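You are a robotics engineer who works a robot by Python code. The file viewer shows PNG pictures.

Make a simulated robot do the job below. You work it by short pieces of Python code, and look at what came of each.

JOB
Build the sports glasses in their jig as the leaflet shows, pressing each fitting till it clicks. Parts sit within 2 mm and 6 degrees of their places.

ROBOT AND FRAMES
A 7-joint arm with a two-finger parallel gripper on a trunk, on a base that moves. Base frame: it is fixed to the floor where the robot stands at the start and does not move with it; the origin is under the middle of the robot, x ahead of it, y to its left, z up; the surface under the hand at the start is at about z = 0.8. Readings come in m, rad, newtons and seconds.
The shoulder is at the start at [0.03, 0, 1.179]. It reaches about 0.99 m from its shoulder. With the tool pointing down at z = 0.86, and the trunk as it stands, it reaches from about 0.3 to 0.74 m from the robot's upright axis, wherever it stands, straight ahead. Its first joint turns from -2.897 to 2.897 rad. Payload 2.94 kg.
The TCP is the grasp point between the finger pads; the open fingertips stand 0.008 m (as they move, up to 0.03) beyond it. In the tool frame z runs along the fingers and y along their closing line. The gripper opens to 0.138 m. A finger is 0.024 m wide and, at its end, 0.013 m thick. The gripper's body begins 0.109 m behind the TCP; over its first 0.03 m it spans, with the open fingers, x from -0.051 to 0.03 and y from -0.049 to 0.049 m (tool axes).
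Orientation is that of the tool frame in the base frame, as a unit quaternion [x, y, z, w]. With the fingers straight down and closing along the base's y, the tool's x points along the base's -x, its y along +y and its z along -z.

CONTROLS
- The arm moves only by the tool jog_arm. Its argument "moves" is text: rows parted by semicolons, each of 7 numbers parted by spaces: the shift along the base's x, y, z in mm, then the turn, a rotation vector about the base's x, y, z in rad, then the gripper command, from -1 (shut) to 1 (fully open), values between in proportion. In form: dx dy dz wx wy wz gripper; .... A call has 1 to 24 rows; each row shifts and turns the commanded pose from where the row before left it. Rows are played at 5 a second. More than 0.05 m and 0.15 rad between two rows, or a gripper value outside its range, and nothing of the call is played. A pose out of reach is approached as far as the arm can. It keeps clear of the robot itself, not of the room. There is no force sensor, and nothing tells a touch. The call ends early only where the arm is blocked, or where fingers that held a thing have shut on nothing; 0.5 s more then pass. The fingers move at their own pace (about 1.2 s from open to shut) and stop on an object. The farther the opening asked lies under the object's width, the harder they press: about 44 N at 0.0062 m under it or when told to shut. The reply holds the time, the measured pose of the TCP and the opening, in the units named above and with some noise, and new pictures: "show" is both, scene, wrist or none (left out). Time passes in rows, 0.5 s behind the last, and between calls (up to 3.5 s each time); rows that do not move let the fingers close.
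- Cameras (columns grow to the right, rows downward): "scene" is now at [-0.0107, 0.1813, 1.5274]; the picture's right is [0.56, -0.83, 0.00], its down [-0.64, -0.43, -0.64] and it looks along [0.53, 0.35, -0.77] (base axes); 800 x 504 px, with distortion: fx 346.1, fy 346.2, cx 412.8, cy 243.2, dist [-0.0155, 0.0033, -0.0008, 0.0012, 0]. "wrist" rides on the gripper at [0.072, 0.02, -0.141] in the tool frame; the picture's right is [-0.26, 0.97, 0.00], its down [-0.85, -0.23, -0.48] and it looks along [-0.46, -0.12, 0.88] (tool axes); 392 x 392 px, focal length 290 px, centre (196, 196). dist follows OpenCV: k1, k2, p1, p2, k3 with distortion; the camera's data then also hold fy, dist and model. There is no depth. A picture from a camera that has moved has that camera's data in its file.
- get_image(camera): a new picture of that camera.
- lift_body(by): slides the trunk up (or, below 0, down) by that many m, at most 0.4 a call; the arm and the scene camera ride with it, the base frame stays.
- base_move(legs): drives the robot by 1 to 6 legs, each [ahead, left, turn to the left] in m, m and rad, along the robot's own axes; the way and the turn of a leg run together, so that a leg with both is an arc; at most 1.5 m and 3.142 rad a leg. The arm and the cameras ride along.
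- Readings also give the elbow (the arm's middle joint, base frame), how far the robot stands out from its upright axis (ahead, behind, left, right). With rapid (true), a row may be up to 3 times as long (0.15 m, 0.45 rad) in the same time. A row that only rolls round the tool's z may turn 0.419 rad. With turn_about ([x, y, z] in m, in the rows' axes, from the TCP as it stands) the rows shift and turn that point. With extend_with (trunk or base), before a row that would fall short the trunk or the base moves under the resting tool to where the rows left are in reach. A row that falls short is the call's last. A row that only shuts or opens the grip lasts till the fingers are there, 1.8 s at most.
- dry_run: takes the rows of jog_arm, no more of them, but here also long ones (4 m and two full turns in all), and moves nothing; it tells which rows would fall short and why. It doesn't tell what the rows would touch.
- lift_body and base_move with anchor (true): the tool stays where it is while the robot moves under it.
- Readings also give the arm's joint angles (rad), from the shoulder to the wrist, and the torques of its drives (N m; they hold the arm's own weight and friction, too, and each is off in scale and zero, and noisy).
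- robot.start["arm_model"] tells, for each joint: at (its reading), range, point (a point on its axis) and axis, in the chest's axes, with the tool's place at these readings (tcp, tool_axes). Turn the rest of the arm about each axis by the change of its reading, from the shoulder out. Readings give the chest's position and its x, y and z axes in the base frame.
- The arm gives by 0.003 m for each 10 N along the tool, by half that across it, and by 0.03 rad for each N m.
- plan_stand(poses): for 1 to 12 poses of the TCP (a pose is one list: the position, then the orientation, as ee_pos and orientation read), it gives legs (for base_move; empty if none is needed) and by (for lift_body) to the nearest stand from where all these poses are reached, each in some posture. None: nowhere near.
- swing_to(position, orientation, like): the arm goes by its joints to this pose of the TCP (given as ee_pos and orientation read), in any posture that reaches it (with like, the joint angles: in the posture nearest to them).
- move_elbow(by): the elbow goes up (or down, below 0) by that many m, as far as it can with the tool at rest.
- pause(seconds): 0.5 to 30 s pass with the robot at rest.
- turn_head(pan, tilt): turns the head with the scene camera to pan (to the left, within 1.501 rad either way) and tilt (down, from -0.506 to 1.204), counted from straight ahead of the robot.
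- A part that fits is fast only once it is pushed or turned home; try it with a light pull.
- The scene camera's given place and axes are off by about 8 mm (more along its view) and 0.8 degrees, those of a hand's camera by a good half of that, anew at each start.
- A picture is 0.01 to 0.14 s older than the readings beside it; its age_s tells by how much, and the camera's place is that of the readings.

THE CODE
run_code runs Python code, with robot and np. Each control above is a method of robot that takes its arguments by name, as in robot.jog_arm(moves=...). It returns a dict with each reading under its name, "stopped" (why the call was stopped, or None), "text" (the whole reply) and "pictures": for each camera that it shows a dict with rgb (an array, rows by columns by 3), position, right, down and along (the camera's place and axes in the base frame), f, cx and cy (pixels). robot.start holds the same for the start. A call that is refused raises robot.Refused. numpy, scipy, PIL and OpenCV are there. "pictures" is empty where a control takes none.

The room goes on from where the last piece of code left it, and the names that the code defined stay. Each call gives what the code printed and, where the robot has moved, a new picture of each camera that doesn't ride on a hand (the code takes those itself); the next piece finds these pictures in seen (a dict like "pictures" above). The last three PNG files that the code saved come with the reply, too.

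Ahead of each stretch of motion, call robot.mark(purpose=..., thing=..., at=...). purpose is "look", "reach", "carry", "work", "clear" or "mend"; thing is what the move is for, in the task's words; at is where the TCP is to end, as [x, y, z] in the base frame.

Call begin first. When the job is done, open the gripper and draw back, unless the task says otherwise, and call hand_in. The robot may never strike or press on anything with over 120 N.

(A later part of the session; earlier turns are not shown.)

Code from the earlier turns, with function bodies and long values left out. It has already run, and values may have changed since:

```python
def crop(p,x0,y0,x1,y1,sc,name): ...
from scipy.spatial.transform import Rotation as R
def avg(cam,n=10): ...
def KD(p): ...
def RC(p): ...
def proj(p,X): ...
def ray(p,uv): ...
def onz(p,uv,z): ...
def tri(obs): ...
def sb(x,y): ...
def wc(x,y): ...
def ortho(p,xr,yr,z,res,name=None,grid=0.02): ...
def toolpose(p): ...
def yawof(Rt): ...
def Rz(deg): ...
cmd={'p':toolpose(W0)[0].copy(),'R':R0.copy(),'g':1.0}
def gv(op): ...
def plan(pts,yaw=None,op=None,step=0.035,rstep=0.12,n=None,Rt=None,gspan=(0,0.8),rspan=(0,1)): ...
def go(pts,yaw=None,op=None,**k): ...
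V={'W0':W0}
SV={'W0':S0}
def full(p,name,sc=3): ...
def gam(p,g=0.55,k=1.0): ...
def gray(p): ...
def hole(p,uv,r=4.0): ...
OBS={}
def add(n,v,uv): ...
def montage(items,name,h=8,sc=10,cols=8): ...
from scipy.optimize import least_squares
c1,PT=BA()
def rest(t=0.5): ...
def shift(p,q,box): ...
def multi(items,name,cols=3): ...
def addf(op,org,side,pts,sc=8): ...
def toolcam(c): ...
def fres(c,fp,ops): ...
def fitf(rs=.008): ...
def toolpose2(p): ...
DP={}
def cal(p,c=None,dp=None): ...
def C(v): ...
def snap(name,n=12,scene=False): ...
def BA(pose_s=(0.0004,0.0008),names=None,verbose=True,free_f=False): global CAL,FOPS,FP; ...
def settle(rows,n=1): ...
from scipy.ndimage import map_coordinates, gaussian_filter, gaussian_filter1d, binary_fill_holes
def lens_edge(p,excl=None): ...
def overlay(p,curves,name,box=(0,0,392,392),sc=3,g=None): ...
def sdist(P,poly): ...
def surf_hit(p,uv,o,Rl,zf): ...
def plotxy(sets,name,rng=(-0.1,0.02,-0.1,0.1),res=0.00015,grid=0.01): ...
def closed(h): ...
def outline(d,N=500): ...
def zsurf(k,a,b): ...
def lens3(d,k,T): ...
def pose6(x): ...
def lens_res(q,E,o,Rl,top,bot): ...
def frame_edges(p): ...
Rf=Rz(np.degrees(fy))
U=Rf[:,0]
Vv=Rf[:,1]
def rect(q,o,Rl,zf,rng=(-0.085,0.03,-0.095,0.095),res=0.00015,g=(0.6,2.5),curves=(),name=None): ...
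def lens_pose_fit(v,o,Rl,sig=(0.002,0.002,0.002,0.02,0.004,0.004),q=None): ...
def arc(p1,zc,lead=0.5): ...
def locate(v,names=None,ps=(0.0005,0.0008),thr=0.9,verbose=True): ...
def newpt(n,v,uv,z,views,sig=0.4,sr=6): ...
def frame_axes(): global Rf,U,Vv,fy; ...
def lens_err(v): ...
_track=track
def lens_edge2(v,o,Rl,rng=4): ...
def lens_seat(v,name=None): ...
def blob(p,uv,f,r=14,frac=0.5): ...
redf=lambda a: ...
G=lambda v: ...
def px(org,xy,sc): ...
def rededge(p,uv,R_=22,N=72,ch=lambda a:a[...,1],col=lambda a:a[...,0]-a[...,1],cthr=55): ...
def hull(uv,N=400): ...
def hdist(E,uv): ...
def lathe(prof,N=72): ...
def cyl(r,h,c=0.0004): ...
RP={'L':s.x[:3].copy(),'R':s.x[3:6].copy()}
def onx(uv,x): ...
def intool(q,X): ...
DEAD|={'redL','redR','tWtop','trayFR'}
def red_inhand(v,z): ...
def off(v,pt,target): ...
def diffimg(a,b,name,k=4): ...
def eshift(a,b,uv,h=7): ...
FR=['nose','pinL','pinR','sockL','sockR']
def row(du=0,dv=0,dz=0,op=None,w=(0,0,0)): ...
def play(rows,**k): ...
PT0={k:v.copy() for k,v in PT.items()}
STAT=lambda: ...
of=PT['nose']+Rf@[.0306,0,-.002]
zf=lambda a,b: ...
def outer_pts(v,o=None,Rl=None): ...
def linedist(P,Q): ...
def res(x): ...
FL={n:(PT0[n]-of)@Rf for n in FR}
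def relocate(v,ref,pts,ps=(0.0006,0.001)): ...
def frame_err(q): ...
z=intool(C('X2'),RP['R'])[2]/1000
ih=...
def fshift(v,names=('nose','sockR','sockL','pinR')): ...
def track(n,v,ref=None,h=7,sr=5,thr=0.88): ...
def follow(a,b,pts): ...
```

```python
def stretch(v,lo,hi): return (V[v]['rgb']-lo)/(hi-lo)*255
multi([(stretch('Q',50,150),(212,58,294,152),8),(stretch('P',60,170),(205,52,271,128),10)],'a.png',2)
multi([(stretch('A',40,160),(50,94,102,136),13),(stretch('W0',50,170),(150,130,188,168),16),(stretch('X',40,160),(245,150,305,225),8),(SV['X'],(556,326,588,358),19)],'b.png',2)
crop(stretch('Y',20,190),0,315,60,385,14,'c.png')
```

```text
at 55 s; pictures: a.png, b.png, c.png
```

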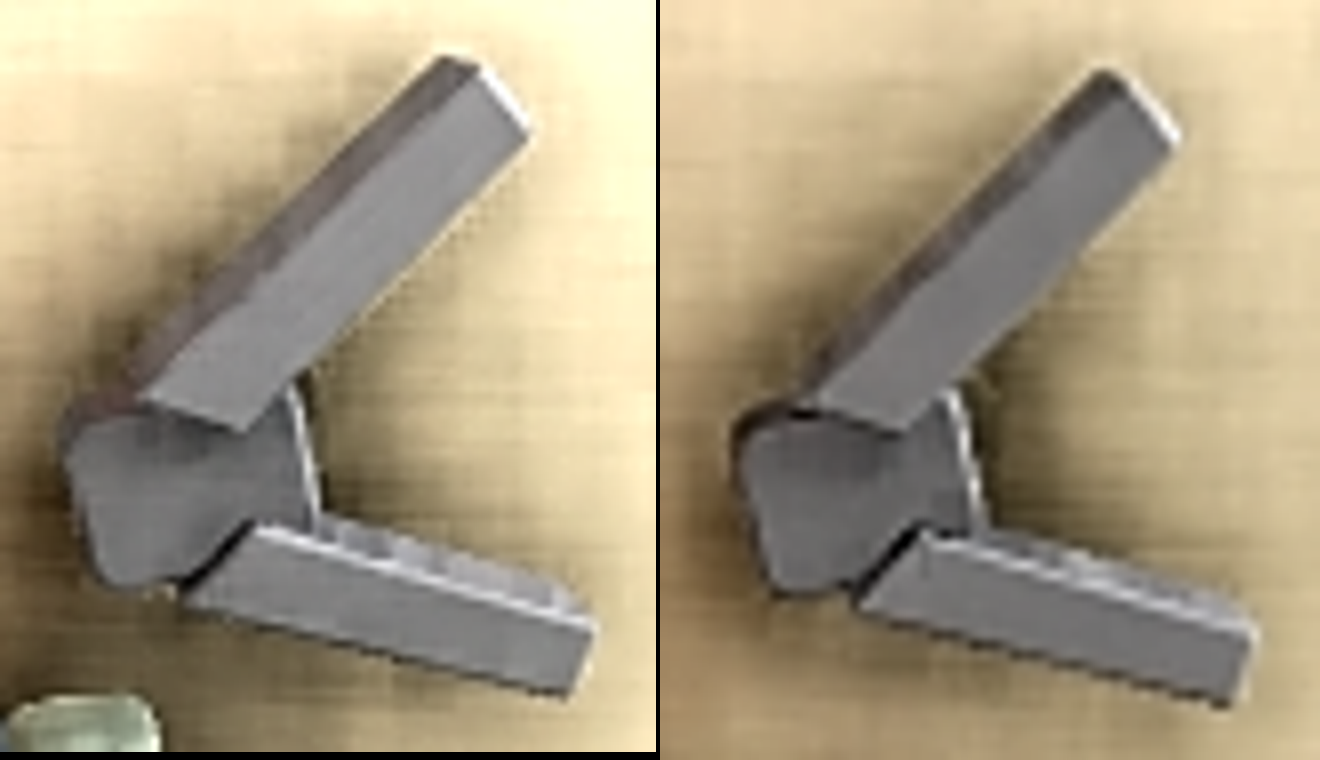

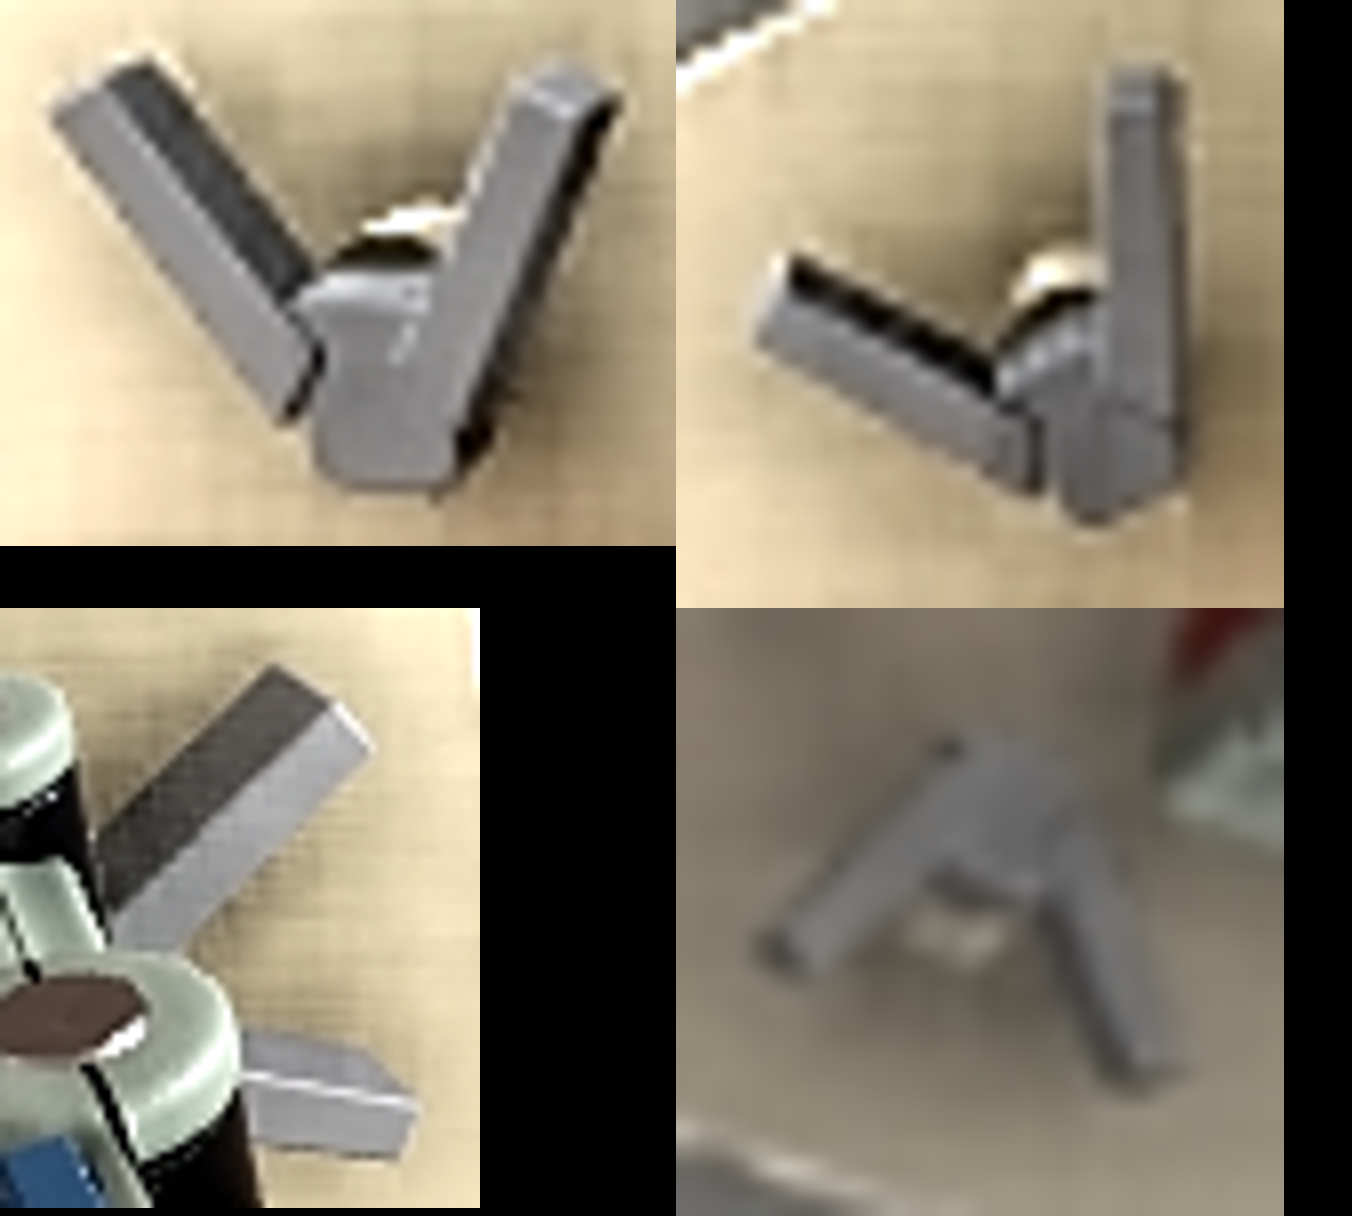

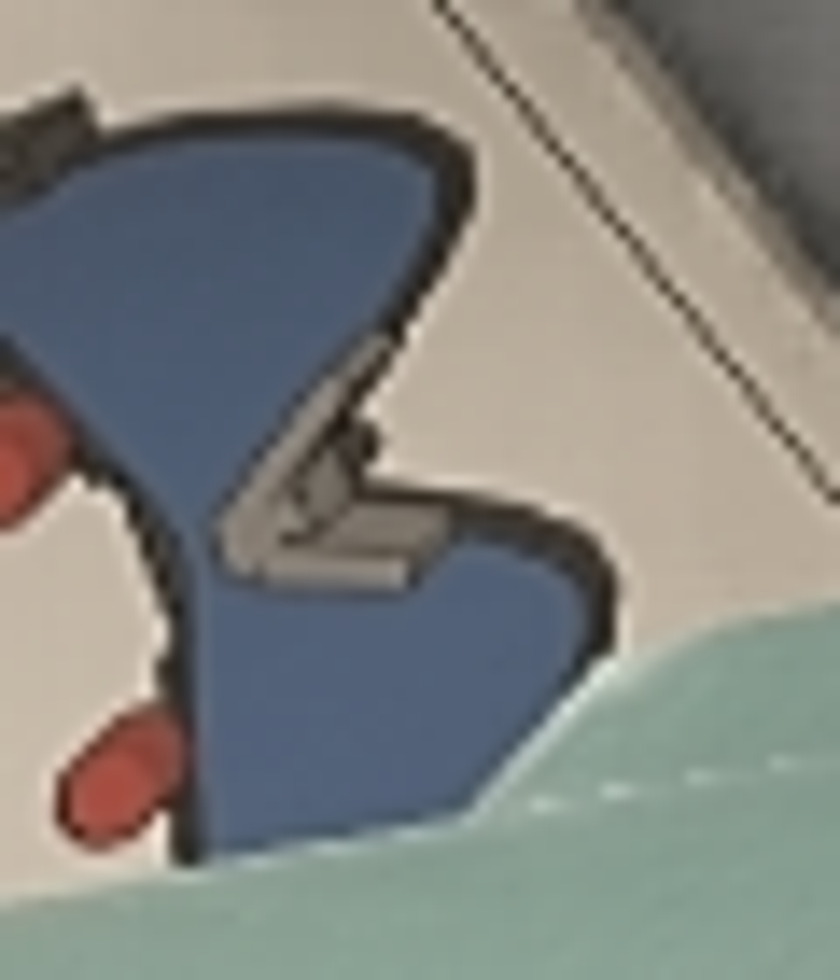

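```python
NP={'Q':((212,58),8,{'Roe':(476,64),'Rie':(533,132),'Rof':(143,400),'Rif':(241,433),'Roeb':(446,52),'Lie':(599,625),'Loe':(570,699),'Lif':(257,524),'Lof':(186,601),'Lieb':(567,588),'Bf':(85,516),'Bb':(306,455)}),
'P':((205,52),10,{'Roe':(455,72),'Rie':(522,138),'Rof':(152,405),'Rif':(245,437),'Lie':(600,630),'Loe':(576,708),'Lif':(262,530),'Lof':(197,607),'Bf':(90,517),'Bb':(306,462)}),
'A':((50,94),13,{'Roe':(48,112),'Rie':(103,82),'Rieb':(150,55),'Rof':(280,422),'Rif':(310,350),'Lie':(515,92),'Loe':(578,122),'Lieb':(560,58),'Loeb':(620,95),'Lif':(395,358),'Bf':(380,490),'Bb':(372,315)}),
'W0':((150,130),16,{'Roe':(76,340),'Rie':(109,288),'Rieb':(114,252),'Rof':(354,495),'Rif':(354,420),'Lie':(432,108),'Loe':(489,108)})}
NO={}
for v,(org,sc,d) in NP.items():
    for n,xy in d.items(): NO.setdefault(n,[]).append((C(v),px(org,xy,sc)))
mid=(RP['L']+RP['R'])/2; mid[2]=0
N3={}
for n,ob in NO.items():
    if len(ob)>1:
        X,e=tri(ob); N3[n]=X; print(n,((X-mid)@Rf*1000).round(1),np.array(e).tolist())
# empty sleeve of the left pin
uv=hole(V['X'],wc(645,710),4)[0]; print('sleeve hole',[(zz,((onz(C('X'),uv,zz)-RP['L'])@Rf*1000).round(1)) for zz in (.808,.810,.812)])
print('sleeve width',np.linalg.norm(onz(C('X'),wc(617,713),.81)-onz(C('X'),wc(674,706),.81)))
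print('nose sleeve top near edge',(onz(C('A'),px((50,94),(385,236),13),.810)-mid)@Rf*1000,'base',(onz(C('A'),px((50,94),(430,200),13),.798)-mid)@Rf*1000)
print('nose sleeve top near edge',(onz(C('W0'),px((150,130),(365,292),16),.810)-mid)@Rf*1000,'base',(onz(C('W0'),px((150,130),(368,255),16),.798)-mid)@Rf*1000)
```

```text
Roe [-55.4 -22.4 820.5] [[-0.6, 0.1], [0.4, 0.1], [0.0, 0.1], [-0.1, -0.0]]
Rie [-58.4 -17.2 821.2] [[-0.3, 0.6], [-0.5, 0.5], [-0.2, -0.3], [-0.3, -0.0]]
Rof [-30.4  -7.6 821.9] [[0.6, -0.1], [-0.1, -0.4], [0.0, -0.0], [0.2, 0.1]]
Rif [-36.5  -3.7 822. ] [[0.6, -0.3], [0.2, -0.5], [0.1, 0.1], [0.3, 0.2]]
Lie [-58.3  16.9 822. ] [[-0.2, 0.3], [-0.3, 0.2], [-0.0, -0.4], [-0.2, 0.1]]
Loe [-55.8  21.7 822.3] [[0.3, 0.1], [-0.2, -0.2], [-0.0, -0.1], [0.1, 0.1]]
Lif [-36.1   3.1 821.8] [[0.1, 0.3], [-0.2, -0.2], [-0.0, -0.1]]
Lof [-30.5   8.7 816.6] [[0.1, -0.1], [-0.1, 0.1]]
Lieb [-58.8  17.2 811.4] [[-0.1, 0.1], [-0.1, -0.1]]
Bf [-24.4  -0.6 820.8] [[-0.2, -0.0], [0.1, 0.1], [-0.1, -0.1]]
Bb [-40.    0.2 819.1] [[-1.0, 0.9], [-0.5, 0.4], [-0.7, -1.0]]
Rieb [-58.2 -17.8 810. ] [[0.0, -0.0], [0.0, 0.0]]
sleeve hole [(0.808, array([ 0.4,  1.6, -6.1])), (0.81, array([ 0.2,  0.1, -4.1])), (0.812, array([-0.1, -1.4, -2.1]))]
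sleeve width 0.014431135282044661
nose sleeve top near edge [-43.4729  -0.5876 810.    ] base [-43.9926  -0.7793 798.    ]
nose sleeve top near edge [-43.7211   0.3429 810.    ] base [-43.6075  -0.4195 798.    ]
at 55 s; pictures: none, as the robot has not moved
```

```python
NS=mid+Rf@[-.0363,-.0002,0.810]
NM={'Roe':(-19.3,-22.05,11.8),'Rie':(-22.05,-17.05,11.8),'Lie':(-22.05,17.05,11.8),'Loe':(-19.3,22.05,11.8),'Rof':(5.9,-7.4,11.8),'Lof':(5.9,7.4,11.8),'Rif':(0,-3.4,11.8),'Lif':(0,3.4,11.8),'Roeb':(-19.3,-22.05,.5),'Lieb':(-22.05,17.05,.5)}
NM={k:np.array(x)/1000 for k,x in NM.items()}
def nosefit(q,ob,o,Rl,sig=(.0004,.0004,.0003,.3,.02,.02)):
    def res(x): return np.r_[np.concatenate([(proj(q,o+Rl@x[:3]+Rl@R.from_euler('ZYX',x[3:]).as_matrix()@NM[n])[0]-uv)/.5 for n,uv in ob.items()]),x/np.array(sig)]
    s=least_squares(res,np.zeros(6),x_scale=1e-3); print('nose',(s.x[:3]*1000).round(2),np.degrees(s.x[3:]).round(2),(s.fun[:-6]*.5).round(1))
    return o+Rl@s.x[:3],Rl@R.from_euler('ZYX',s.x[3:]).as_matrix()
for v in ['Q','P','A']: nosefit(C(v),{n:px(NP[v][0],xy,NP[v][1]) for n,xy in NP[v][2].items() if n in NM},NS,Rf)
oN,RN=nosefit(C('X'),{n:px((245,150),xy,8) for n,xy in {'Roe':(332,94),'Rie':(377,137),'Lie':(420,500),'Loe':(403,552),'Roeb':(276,55),'Lieb':(365,440)}.items()},NS,Rf)
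ny=np.degrees(np.arctan2(RN[1,0],RN[0,0])); print(ny)
robot.mark(purpose='clear',thing='second red pin',at=(cmd['p']+[0,0,.018]).tolist())
play([row(0,0,-2),row(0,0,-1.8),row(op=0.026),row(0,0,8),row(0,0,14,op=0.030)])
snap('Z'); locate('Z',STAT()); e=fshift('Z'); lens_seat('Z')
if V['Z']['opening']>0.024 and abs(ny-13.5)<15:
    gp=NS+RN@[-.001,0,0]+U*0.0007; gp[2]=0.866
    robot.mark(purpose='reach',thing='nose piece',at=[gp[0],gp[1],0.848])
    play(settle(plan(arc(gp,0.903),yaw=90+ny,op=0.038,step=0.038)))
    snap('N1',scene=True); q=locate('N1',STAT(),thr=.85)
    overlay(V['N1'],[(proj(q,oN+np.array(list(NM.values()))@RN.T),'yellow','+')],'a.png',(150,110,270,220),10,(.8,1.6))
full(V['Z'],'b.png')
```

```text
nose [-0.21 -0.01  0.15] [0.3  1.62 0.74] [ 0.1  0.3 -0.3  0.3  0.2 -0.4 -0.1 -0.3 -0.3  0.2  0.1  0.2  0.1  0.2
  0.3  0.1  0.4 -0.1 -0.6 -0.6]
nose [-0.07  0.15  0.09] [0.68 0.25 0.27] [ 0.6  0.4 -0.7  0.3 -0.2 -0.2 -0.1 -0.1 -0.  -0.2 -0.2 -0.4  0.3 -0.
  0.1 -0. ]
nose [ 0.04  0.06 -0.03] [-0.22  0.04  0.44] [-0.3  0.1 -0.4 -0.2 -0.  -0.   0.3  0.2  0.  -0.3  0.3  0.1  0.   0.4
 -0.  -0.2]
nose [-0.51 -0.47 -0.15] [ 0.27 -4.42  0.27] [-0.5  0.2 -0.7  0.8  0.2  0.2 -0.8  0.7  0.5 -0.9  1.  -0.3]
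13.752623051952307
Z t=56.6 cmd [0.4634 0.279  0.8816] cam-cmd [ 1.6 -1.1  0.9] ee-cmd [ 1.5  0.3 -1.3] ypr [103.64   0.11   0.08] op 0.0304 
   tq [-0.8, -19.72, 3.01, -5.78, 0.1, 0.09, 0.01] q [-0.29, 0.819, 0.38, 1.712, -0.433, 0.698, -0.913]
locate Z [-0.67 -0.28  0.02  0.11  0.09  0.85] {'jigFR': [0.0, 0.3], 'jigFL': [0.0, 0.0], 'jigNL': [0.3, -0.0], 'wallNL': [0.2, -0.1], 'wallNR': [-0.2, -0.6]}
  true-cmd (u,v,z) mm [ 0.69 -0.9  -0.15]
    nose 0.921 [-0.64 -0.42  0.  ]
    sockR 0.87 [ 0.63 -1.1   0.  ]
lens Z 391 brow centre vs nominal [-0.73 -0.37 -1.61] ypr [ 0.08  0.18 -0.04] med 0.4
N1 t=58.9 cmd [0.4446 0.074  0.866 ] cam-cmd [-1.3 -2.6  1.6] ee-cmd [-1.5 -0.9  0.5] ypr [103.57   0.01   0.22] op 0.0363 
   tq [-1.15, -16.98, 2.17, -3.8, -0.09, -0.12, 0.07] q [0.12, 0.684, 0.346, 2.068, -0.487, 0.466, -1.216]
locate N1 [-0.01  0.92  0.26  0.18 -0.04 -0.34] {'jigFR': [0.0, 0.3], 'tabRF': [-0.6, -0.1], 'trayNR': [0.0, -0.4], 'table': [0.2, 0.6]}
  true-cmd (u,v,z) mm [-1.56 -0.47  1.31]
at 59 s; pictures: scene, a.png, b.png
```

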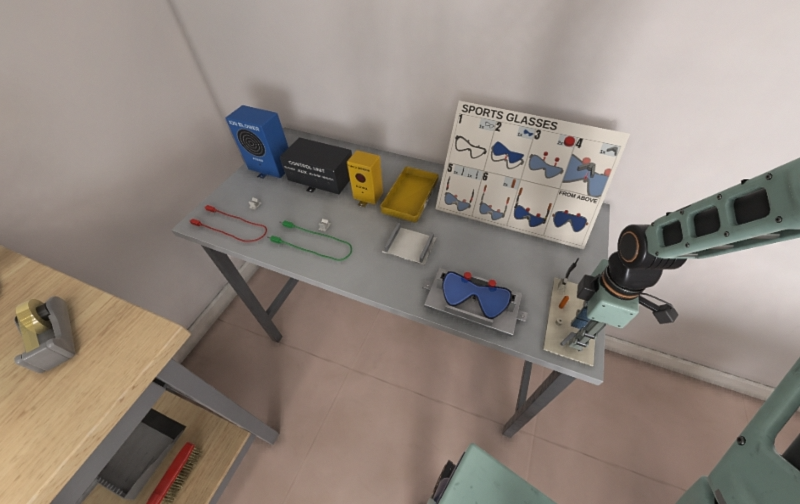

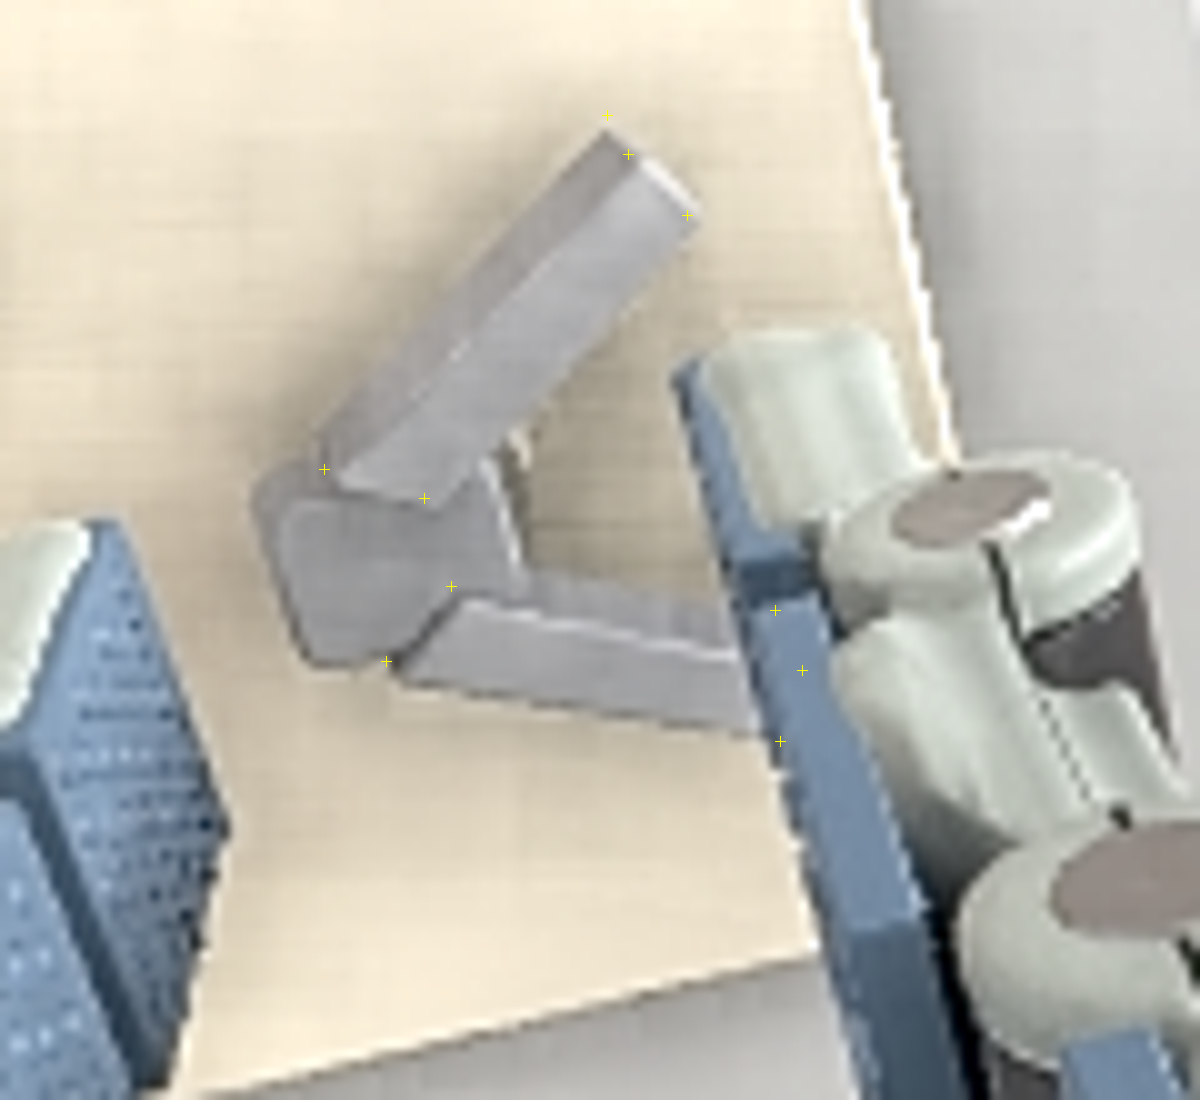

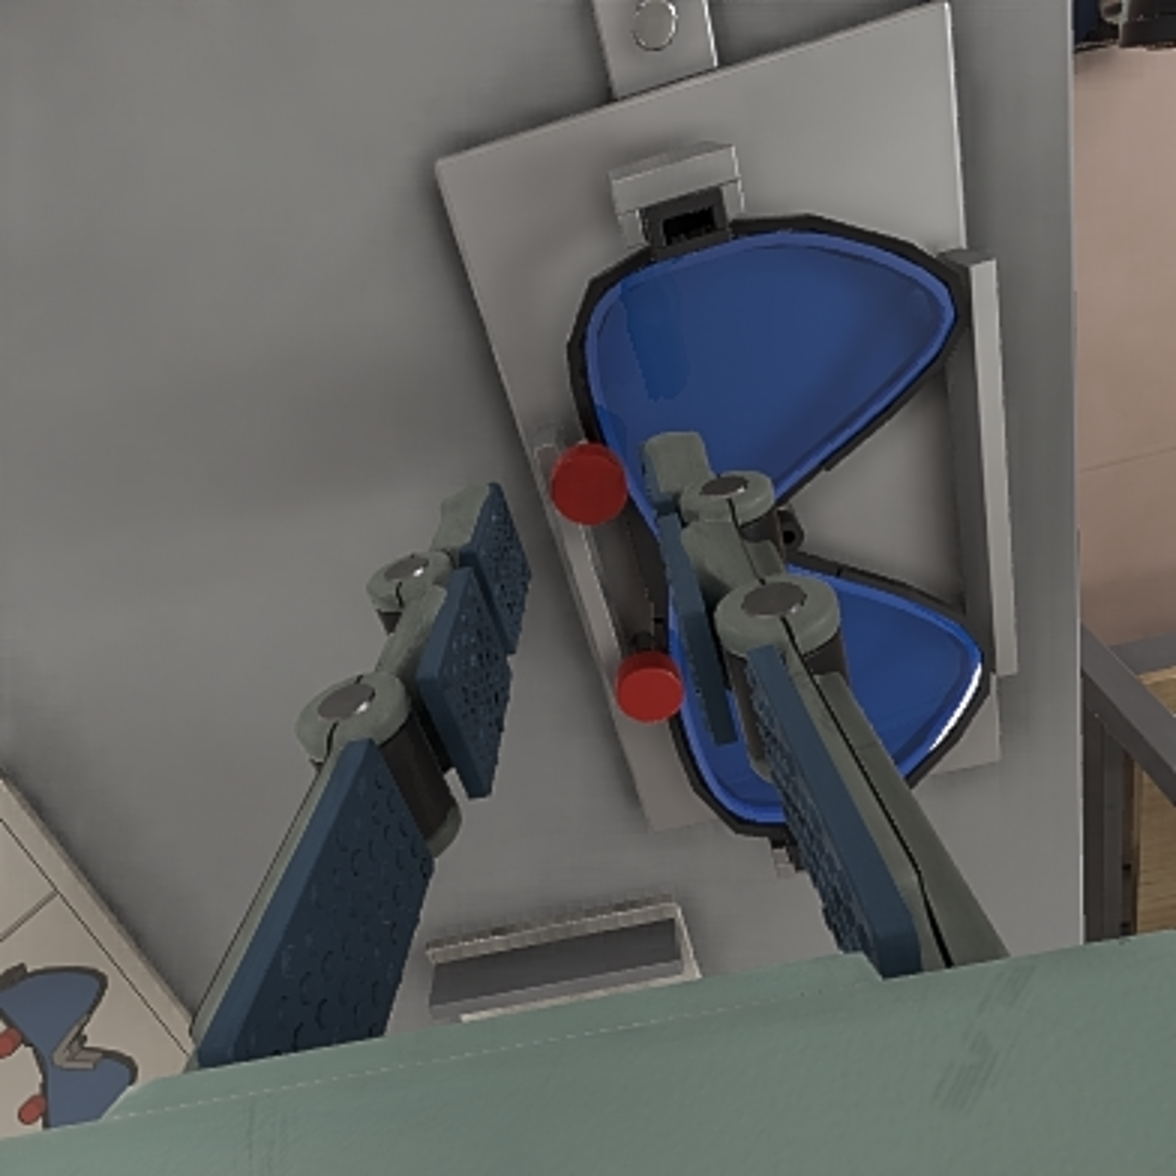

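```python
obX={n:px((245,150),xy,8) for n,xy in {'Roe':(332,94),'Rie':(377,137),'Lie':(420,500),'Loe':(403,552),'Roeb':(276,55),'Lieb':(365,440)}.items()}
obN={n:px((150,110),xy,10) for n,xy in {'Roe':(642,156),'Rie':(704,214),'Roeb':(607,127),'Rof':(338,481),'Rif':(437,512),'Lif':(466,599),'Lof':(398,678)}.items()}
def nosefit2(obs,o,Rl,sig=(.001,.001,.001,.3,.2,.2)):
    def res(x): return np.r_[np.concatenate([(proj(q,o+Rl@x[:3]+Rl@R.from_euler('ZYX',x[3:]).as_matrix()@NM[n])[0]-uv)/.5 for q,ob in obs for n,uv in ob.items()]),x/np.array(sig)]
    s=least_squares(res,np.zeros(6),x_scale=1e-3); print('nose',(s.x[:3]*1000).round(2),np.degrees(s.x[3:]).round(2),(s.fun[:-6]*.5).round(1))
    return o+Rl@s.x[:3],Rl@R.from_euler('ZYX',s.x[3:]).as_matrix()
oN,RN=nosefit2([(C('X'),obX),(C('N1'),obN)],NS,Rf)
q=C('N1'); print(intool(q,oN+RN@[-.001,0,.0035]),intool(q,NS+Rf@[-.001,0,.0035]))
```

```text
nose [-0.26  0.26  0.57] [-0.08 -9.94  0.7 ] [ 0.2  0.2 -0.3  0.6  0.5 -0.1 -0.3  0.6 -0.3 -0.3 -0.1  0.  -0.1  0.2
 -0.5  0.3 -0.1 -0.3  0.2 -0.   0.3 -0.5  0.  -0.3  0.4 -0.4]
[-0.4859  0.0295 53.4634] [-0.2597 -0.8175 53.8115]
at 59 s; pictures: none, as the robot has not moved
```

```python
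def poserows(seq,pt):
    p=cmd['p'].copy(); Rc=cmd['R'].copy(); rows=[]
    for X,Rt,op in seq:
        t=np.array(X)-Rt@pt; rows.append(list((t-p)*1000)+list(R.from_matrix(Rt@Rc.T).as_rotvec())+[None if op is None else gv(op)]); p=t;Rc=Rt
    return rows
def slerp(Ra,Rb,s): return R.from_rotvec(R.from_matrix(Rb@Ra.T).as_rotvec()*s).as_matrix()@Ra
tipT=np.array([0,0,.0345])
Rlev=cmd['R'].copy(); Rg=R.from_rotvec(Vv*np.radians(-9.9)).as_matrix()@Rlev
Xg=oN+RN@[-.001,0,.0030]+U*0.0010+[0,0,-.0012]; X0=cmd['p']+cmd['R']@tipT
seq=[(X0+(Xg-X0)*s,slerp(Rlev,Rg,r),None) for s,r in [(.15,.3),(.38,.7),(.62,1),(.85,1),(1,1),(1,1)]]
play(poserows(seq,tipT))
snap('N2'); q=locate('N2',STAT(),thr=.85); print(intool(q,oN+RN@[-.001,0,.003]))
overlay(V['N2'],[(proj(q,oN+np.array(list(NM.values()))@RN.T),'yellow','+')],'a.png',(150,110,270,220),10,(.8,1.6))
```

```text
N2 t=60.3 cmd [0.4383 0.0727 0.8461] cam-cmd [-0.5 -0.5  1.5] ee-cmd [-1.2  1.   1.3] ypr [103.89  -9.5    2.4 ] op 0.0363 
   tq [-1.23, -16.5, 0.73, -2.94, 0.09, -0.21, 0.06] q [-0.056, 0.654, 0.126, 2.232, -0.604, 0.106, -1.065]
locate N2 [-1.32  0.33  0.14  0.18  0.02 -0.61] {'jigFR': [-0.4, 0.1], 'tabRF': [-0.0, -0.1], 'trayNR': [0.1, -0.4], 'table': [0.3, 0.7]}
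  true-cmd (u,v,z) mm [-2.    1.06  1.54]
[ 1.1265 -0.9811 35.0069]
at 60 s; pictures: scene, a.png
```

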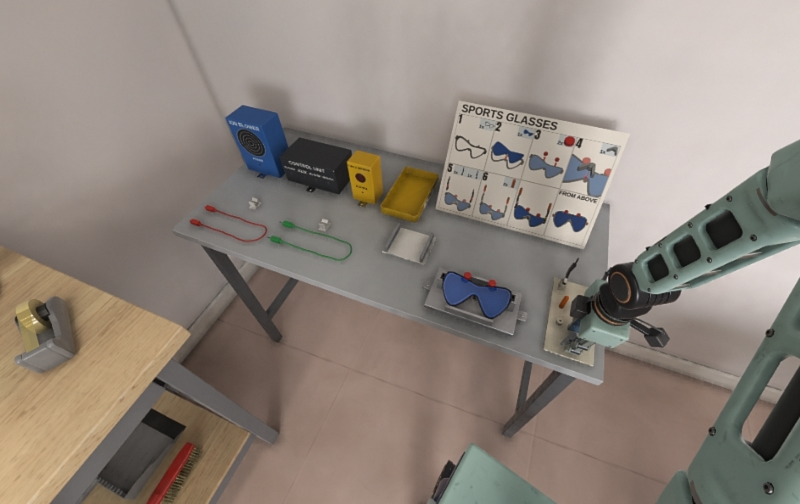

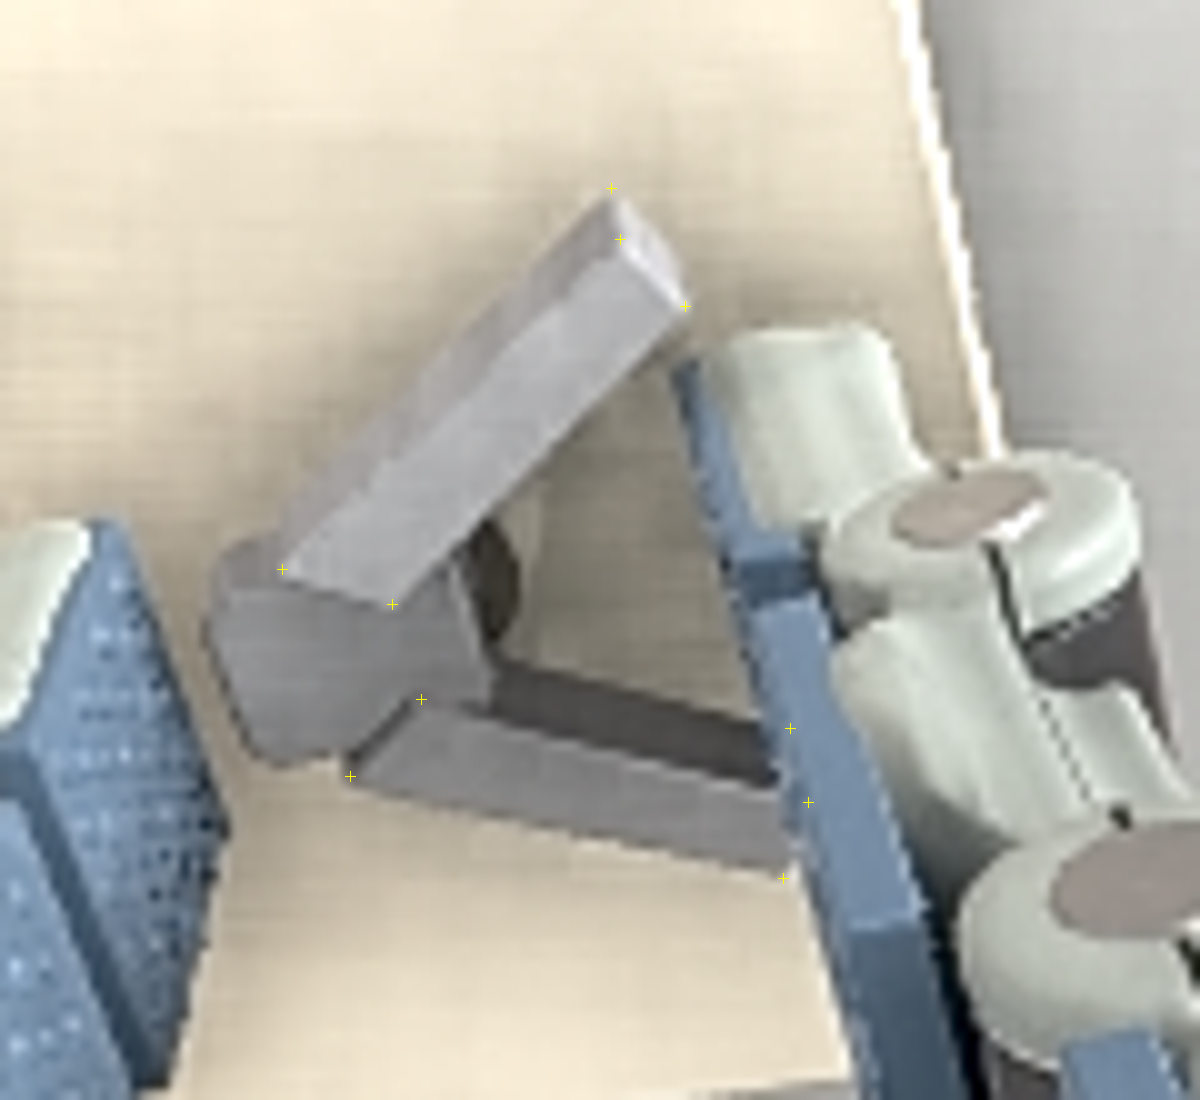

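```python
play([row(.9,-.7,-.4,op=0.032),row(op=0.027),row(op=0.017)])
snap('N3'); q=locate('N3',STAT(),thr=.85)
if 0.022<V['N3']['opening']<0.029:
    robot.mark(purpose='carry',thing='nose piece',at=(PT0['nose']+Rf@[-.001,0,.0375]).tolist())
    pv=np.array([0,-.001,.0375]); X0=cmd['p']+cmd['R']@pv; Ra=cmd['R'].copy()
    seq=[(X0+Rf@[0,dv,dz],slerp(Ra,Rlev,r),None) for dv,dz,r in [(0,.001,.3),(0,.0025,.7),(0,.006,1),(0,.016,1),(.002,.034,1),(.010,.052,1),(.020,.060,1)]]
    play(poserows(seq,pv))
    snap('N4',scene=True); q=locate('N4',STAT(),thr=.85)
    full(V['N4'],'a.png')
    multi([(gam(V['N3'],.8,1.7),(160,120,240,210),9),(gam(V['N4'],.8,1.7),(160,120,240,210),9)],'b.png',2)
```

```text
N3 t=61.4 cmd [0.4394 0.0723 0.8457] cam-cmd [-0.5  0.6  1.1] ee-cmd [-0.4  0.9  1.4] ypr [103.8   -9.46   2.47] op 0.026 
   tq [-0.87, -16.15, 0.56, -2.86, 0.02, -0.28, 0.03] q [-0.054, 0.658, 0.127, 2.229, -0.604, 0.108, -1.065]
locate N3 [-1.49 -0.14 -0.4  -0.04  0.07 -0.26] {'tabRF': [-0.1, -0.1], 'trayNR': [-0.0, -0.6], 'table': [0.2, 0.5]}
  true-cmd (u,v,z) mm [-1.73  1.07  0.84]
N4 t=63.3 cmd [0.441  0.0932 0.9065] cam-cmd [-1.1 -0.5  1. ] ee-cmd [-0.9 -0.6  0.4] ypr [103.71   0.08  -0.2 ] op 0.026 
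   tq [-0.63, -15.41, 2.88, -4.62, 0.07, 0.12, 0.0] q [0.129, 0.599, 0.419, 2.07, -0.449, 0.562, -1.201]
locate N4 [ 0.15  0.37 -0.01  0.09 -0.04  0.01] {'trayNR': [-0.0, 0.1]}
  true-cmd (u,v,z) mm [-0.86  0.02  0.69]
at 63 s; pictures: scene, a.png, b.png
```

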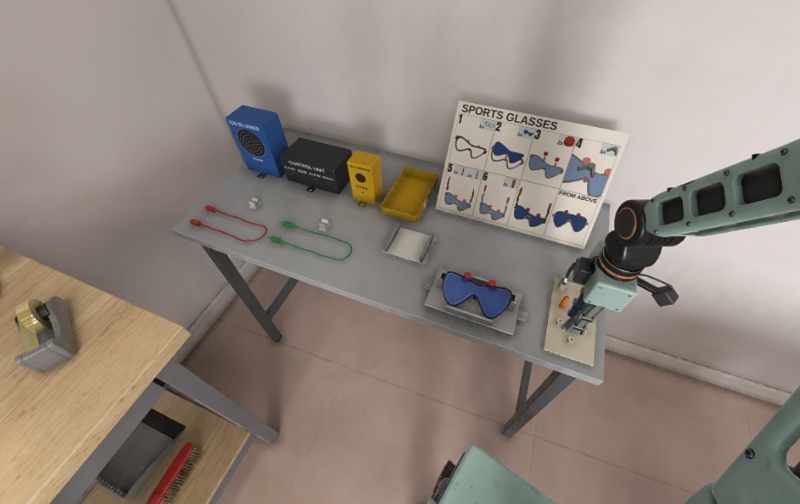

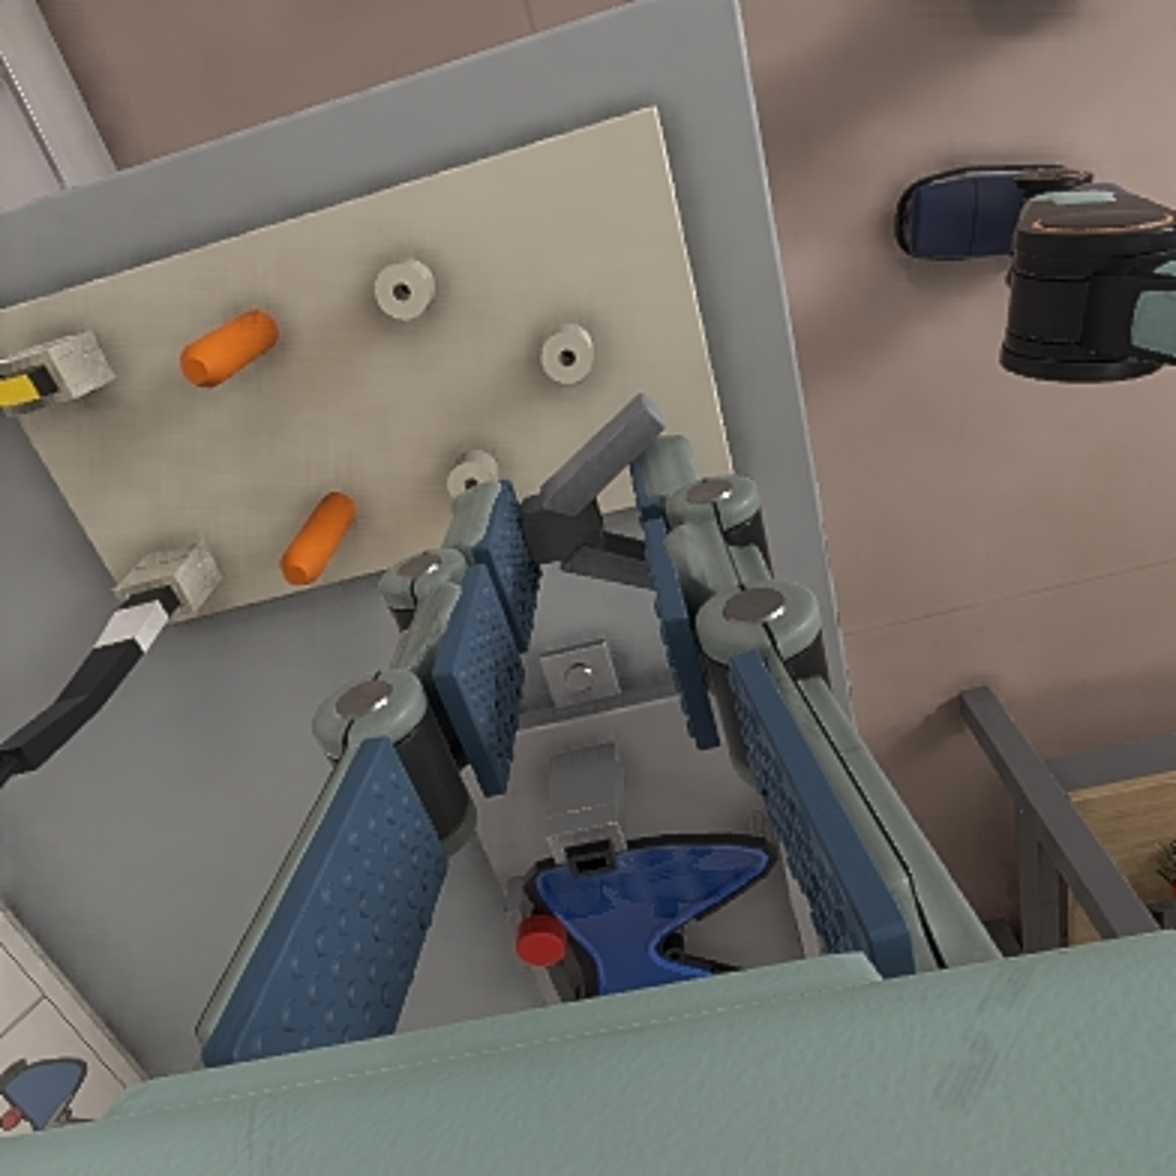

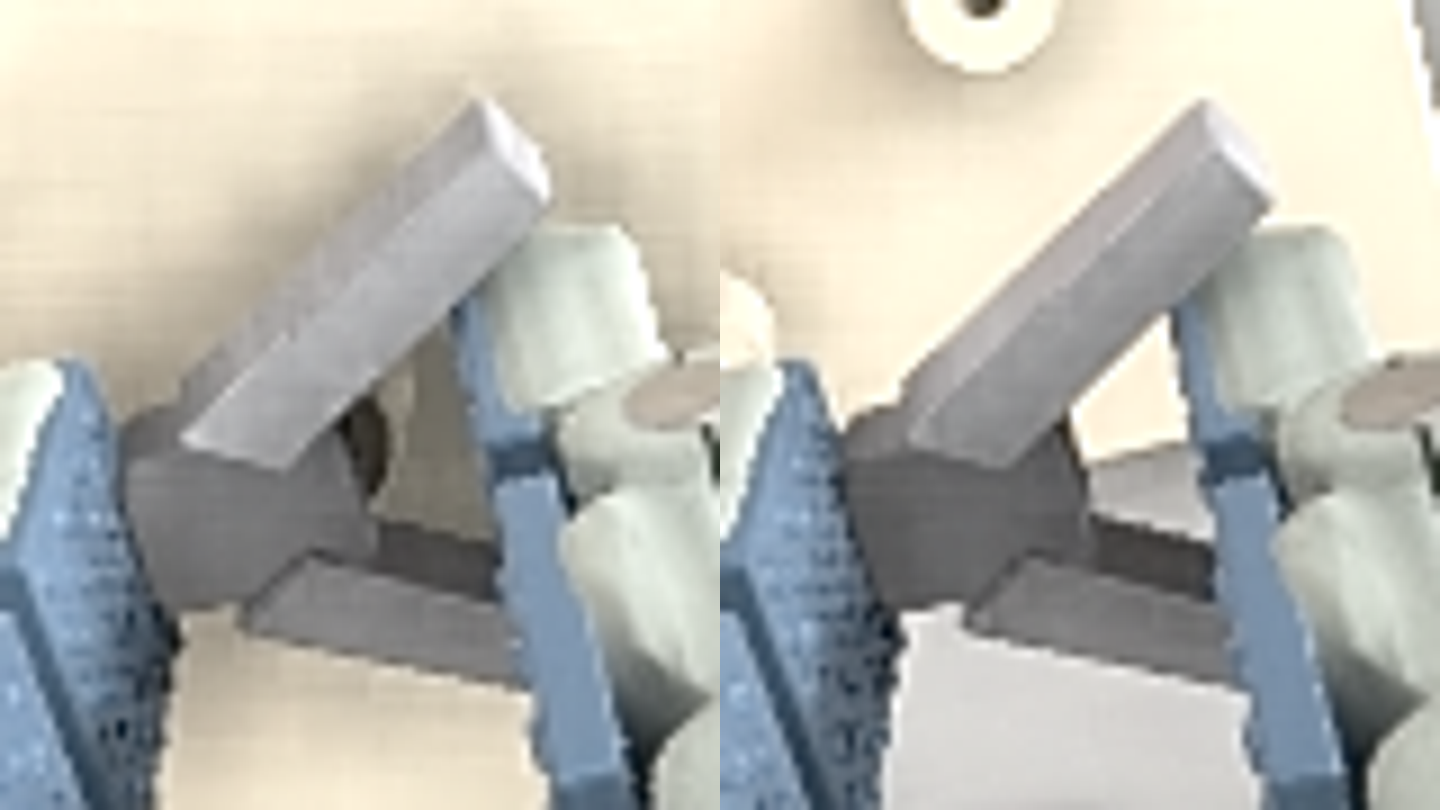

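```python
def darkblob(p,uv,r=6):
    g=gray(p); yy,xx=np.mgrid[-r*8:r*8+1,-r*8:r*8+1]/8; G_=map_coordinates(g,[uv[1]+yy,uv[0]+xx],order=3); d=np.hypot(xx,yy)
    bg=np.median(G_[(d>r*.8)&(d<r)]); m=binary_fill_holes((G_<bg*.68)&(d<r*.9)); return np.array(uv)+[xx[m].mean(),yy[m].mean()]
uvR=darkblob(V['N4'],wc(402,291)); uvN=darkblob(V['N4'],wc(568,358),5.5)
PT['slvR']=np.r_[RP['R'][:2],0.810]; add('slvR','N4',uvR)
q=C('N4')
X=np.array([PT['slvR'],PT['trayNR'],PT['tabRF'],PT['tabRN']]); uv=np.array([uvR,OBS['trayNR']['N4'],wc(540,658),wc(606,644)]); sg=np.array([.2,.3,.7,.7])[:,None]
s=least_squares(lambda d:np.r_[((proj(cal(V['N4'],None,d),X)-uv)/sg).ravel(),d/np.array([.0006]*3+[.001]*3)],np.zeros(6),x_scale=1e-3); DP['N4']=s.x; q=C('N4'); print(s.x*1000,proj(q,X)-uv)
for zz in (.808,.809,.810,.811): print(zz,(onz(q,uvN,zz)-NS)@Rf*1000)
print('dia',np.linalg.norm(onz(q,wc(541,358),.81)-onz(q,wc(594,355),.81)))
PT['slvN']=onz(q,uvN,.810); add('slvN','N4',uvN)
ob4={n:px((160,120),xy,9) for n,xy in {'Roe':(500,152),'Rie':(554,206),'Roeb':(484,96),'Rof':(187,441),'Rif':(288,470),'Lif':(318,558),'Lof':(245,629)}.items()}
ob3={n:px((160,120),xy,9) for n,xy in {'Roe':(498,150),'Rie':(553,204),'Roeb':(479,92),'Rof':(181,440),'Rif':(286,471),'Lif':(315,557),'Lof':(241,629)}.items()}
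o3,R3=nosefit2([(C('N3'),ob3)],oN,RN,sig=(.0006,.0006,.0004,.05,.04,.03))
q3=C('N3'); Rn=q['Rt']@q3['Rt'].T
o4,R4=nosefit2([(q,ob4)],q['t']+Rn@(o3-q3['t']),Rn@R3,sig=(.0004,.0004,.0002,.02,.02,.02))
nT=(o4-q['t'])@q['Rt']; nR=q['Rt'].T@R4; print(nT*1000,R.from_matrix(Rf.T@R4).as_euler('ZYX',degrees=True))
crop(V['N4'],115,75,210,140,12,'a.png')
```

```text
[ 0.2167  0.5473 -0.196  -0.1035 -0.1202  0.084 ] [[ 0.0125  0.199 ]
 [ 0.0811 -0.1342]
 [-0.4888 -0.1642]
 [-0.5842 -1.4564]]
0.808 [-0.6514  0.6906 -2.    ]
0.809 [-0.7381  0.4691 -1.    ]
0.81 [-0.8249  0.2475  0.    ]
0.811 [-0.9116  0.026   1.    ]
dia 0.01440492204570862
nose [0.02 0.1  0.08] [-0.61 -1.25 -1.43] [-0.3 -0.6  0.   0.2  0.3  0.4  0.5  0.2 -0.2  0.1 -0.6  0.   0.4 -0.3]
nose [-0.15  0.08 -0.01] [-0.08 -0.1  -0.31] [-0.1 -0.6  0.3  0.2  0.   0.   0.2  0.2 -0.1  0.3 -0.6  0.   0.2 -0.2]
[ 0.2614 -0.9237 36.6563] [-0.6211 -1.3941 -1.3949]
at 63 s; pictures: a.png
```

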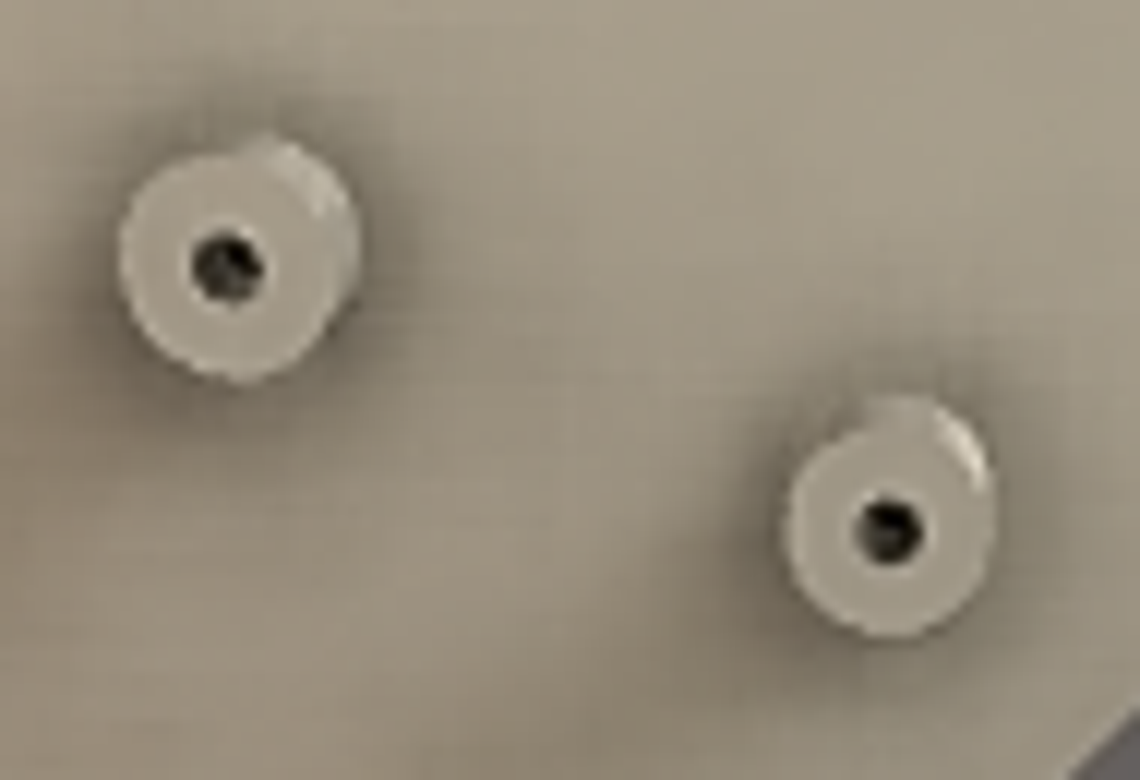

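```python
stem=nT+nR@[-.00045,0,-.007]; nbase=nT+nR@[-.00045,0,0]
Rins=R.from_rotvec(Rf@np.radians([.7,.8,.4])).as_matrix()@Rlev
hp=PT0['nose']+U*0.0005+[0,0,.008]-Rins@stem
p0=cmd['p']; e=(hp-p0); e[2]=0; e/=np.linalg.norm(e)
play(settle(plan([[*(hp-e*.03)[:2],0.908],[hp[0],hp[1],0.892],hp],Rt=Rins,step=0.035)))
snap('N5',scene=True); q=locate('N5',STAT())
FREF={}
def make_ref(v,anchor):
    q=C(v); sh=np.mean([onz(q,hole(V[v],proj(q,PT0[n])[0],4.5)[0],PT0[n][2])-PT0[n] for n in anchor],0)
    E,X=outer_pts(v,of+sh); FREF[v]=X; print('ref',v,len(X),sh@Rf*1000)
def frame_pose(v,ref,name=None,dof=3):
    q=C(v); E,_=outer_pts(v); X=FREF[ref]
    def P(x): return of+Rf@[x[0],x[1],x[3]],Rf@R.from_euler('ZYX',[x[2],x[4],x[5]]).as_matrix()
    sg=np.array([.002,.002,.006]+([1e-6]*3 if dof==3 else [.003,.03,.03]))
    def res(x): o,Rl=P(x); return np.r_[linedist(proj(q,o+X@Rl.T),E)/.4,x/sg]
    s=least_squares(res,np.zeros(6),loss='soft_l1',x_scale=1e-3); s=least_squares(res,s.x,loss='cauchy',x_scale=1e-3); f=s.fun[:-6]
    print('frame',v,'n',(f>0).sum(),'du,dv',(s.x[:2]*1000).round(2),'yaw',np.degrees(s.x[2]).round(2),'dz',round(s.x[3]*1000,2),np.degrees(s.x[4:]).round(2),'med',np.median(f[f>0]).round(2))
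    o,Rl=P(s.x)
    if name: overlay(V[v],[(E,'red','.'),(proj(q,o+X@Rl.T),'yellow','.')],name,g=(.8,1.4))
    return {n:o+Rl@FL[n] for n in FR}
make_ref('M',['nose','pinR']); make_ref('Y',['nose']); make_ref('C',['nose','pinR','pinL']); make_ref('D',['nose','pinR','pinL'])
for r in ['C','Y','M']: F_=frame_pose('N5',r,'a.png'); e=off('N5',stem,F_['nose'])
```

```text
N5 t=65.5 cmd [0.4141 0.2977 0.8747] cam-cmd [ 0.4 -0.9  1.9] ee-cmd [0.8 0.7 1.7] ypr [104.11   1.03   0.65] op 0.026 
   tq [-0.4, -19.5, 2.97, -4.59, 0.07, -0.1, 0.01] q [-0.335, 0.784, 0.405, 1.822, -0.45, 0.637, -0.815]
locate N5 [-0.11 -0.41 -0.31 -0.04 -0.04 -0.17] {'jigFR': [-0.0, -0.5], 'standNR': [0.2, 0.5], 'wallNR': [-0.5, -0.0], 'postRF': [0.4, 0.2]}
  true-cmd (u,v,z) mm [ 0.37 -0.63  1.48]
ref M 337 [-0.145  -0.0173  0.    ]
ref Y 328 [-0.1569  0.1399  0.    ]
ref C 289 [ 0.1934 -0.0498  0.    ]
ref D 195 [0.0019 0.0085 0.    ]
frame N5 n 221 du,dv [-0.05 -0.66] yaw -0.06 dz -0.0 [-0.  0.] med 0.55
N5 part - target (u,v,z) mm [0.88 0.12 9.48]
frame N5 n 222 du,dv [-0.45 -0.27] yaw -0.0 dz -0.0 [-0. -0.] med 1.05
N5 part - target (u,v,z) mm [ 1.28 -0.24  9.48]
frame N5 n 261 du,dv [-0.26 -0.56] yaw -0.0 dz -0.0 [ 0. -0.] med 0.66
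N5 part - target (u,v,z) mm [1.1  0.06 9.48]
at 66 s; pictures: scene, a.png
```

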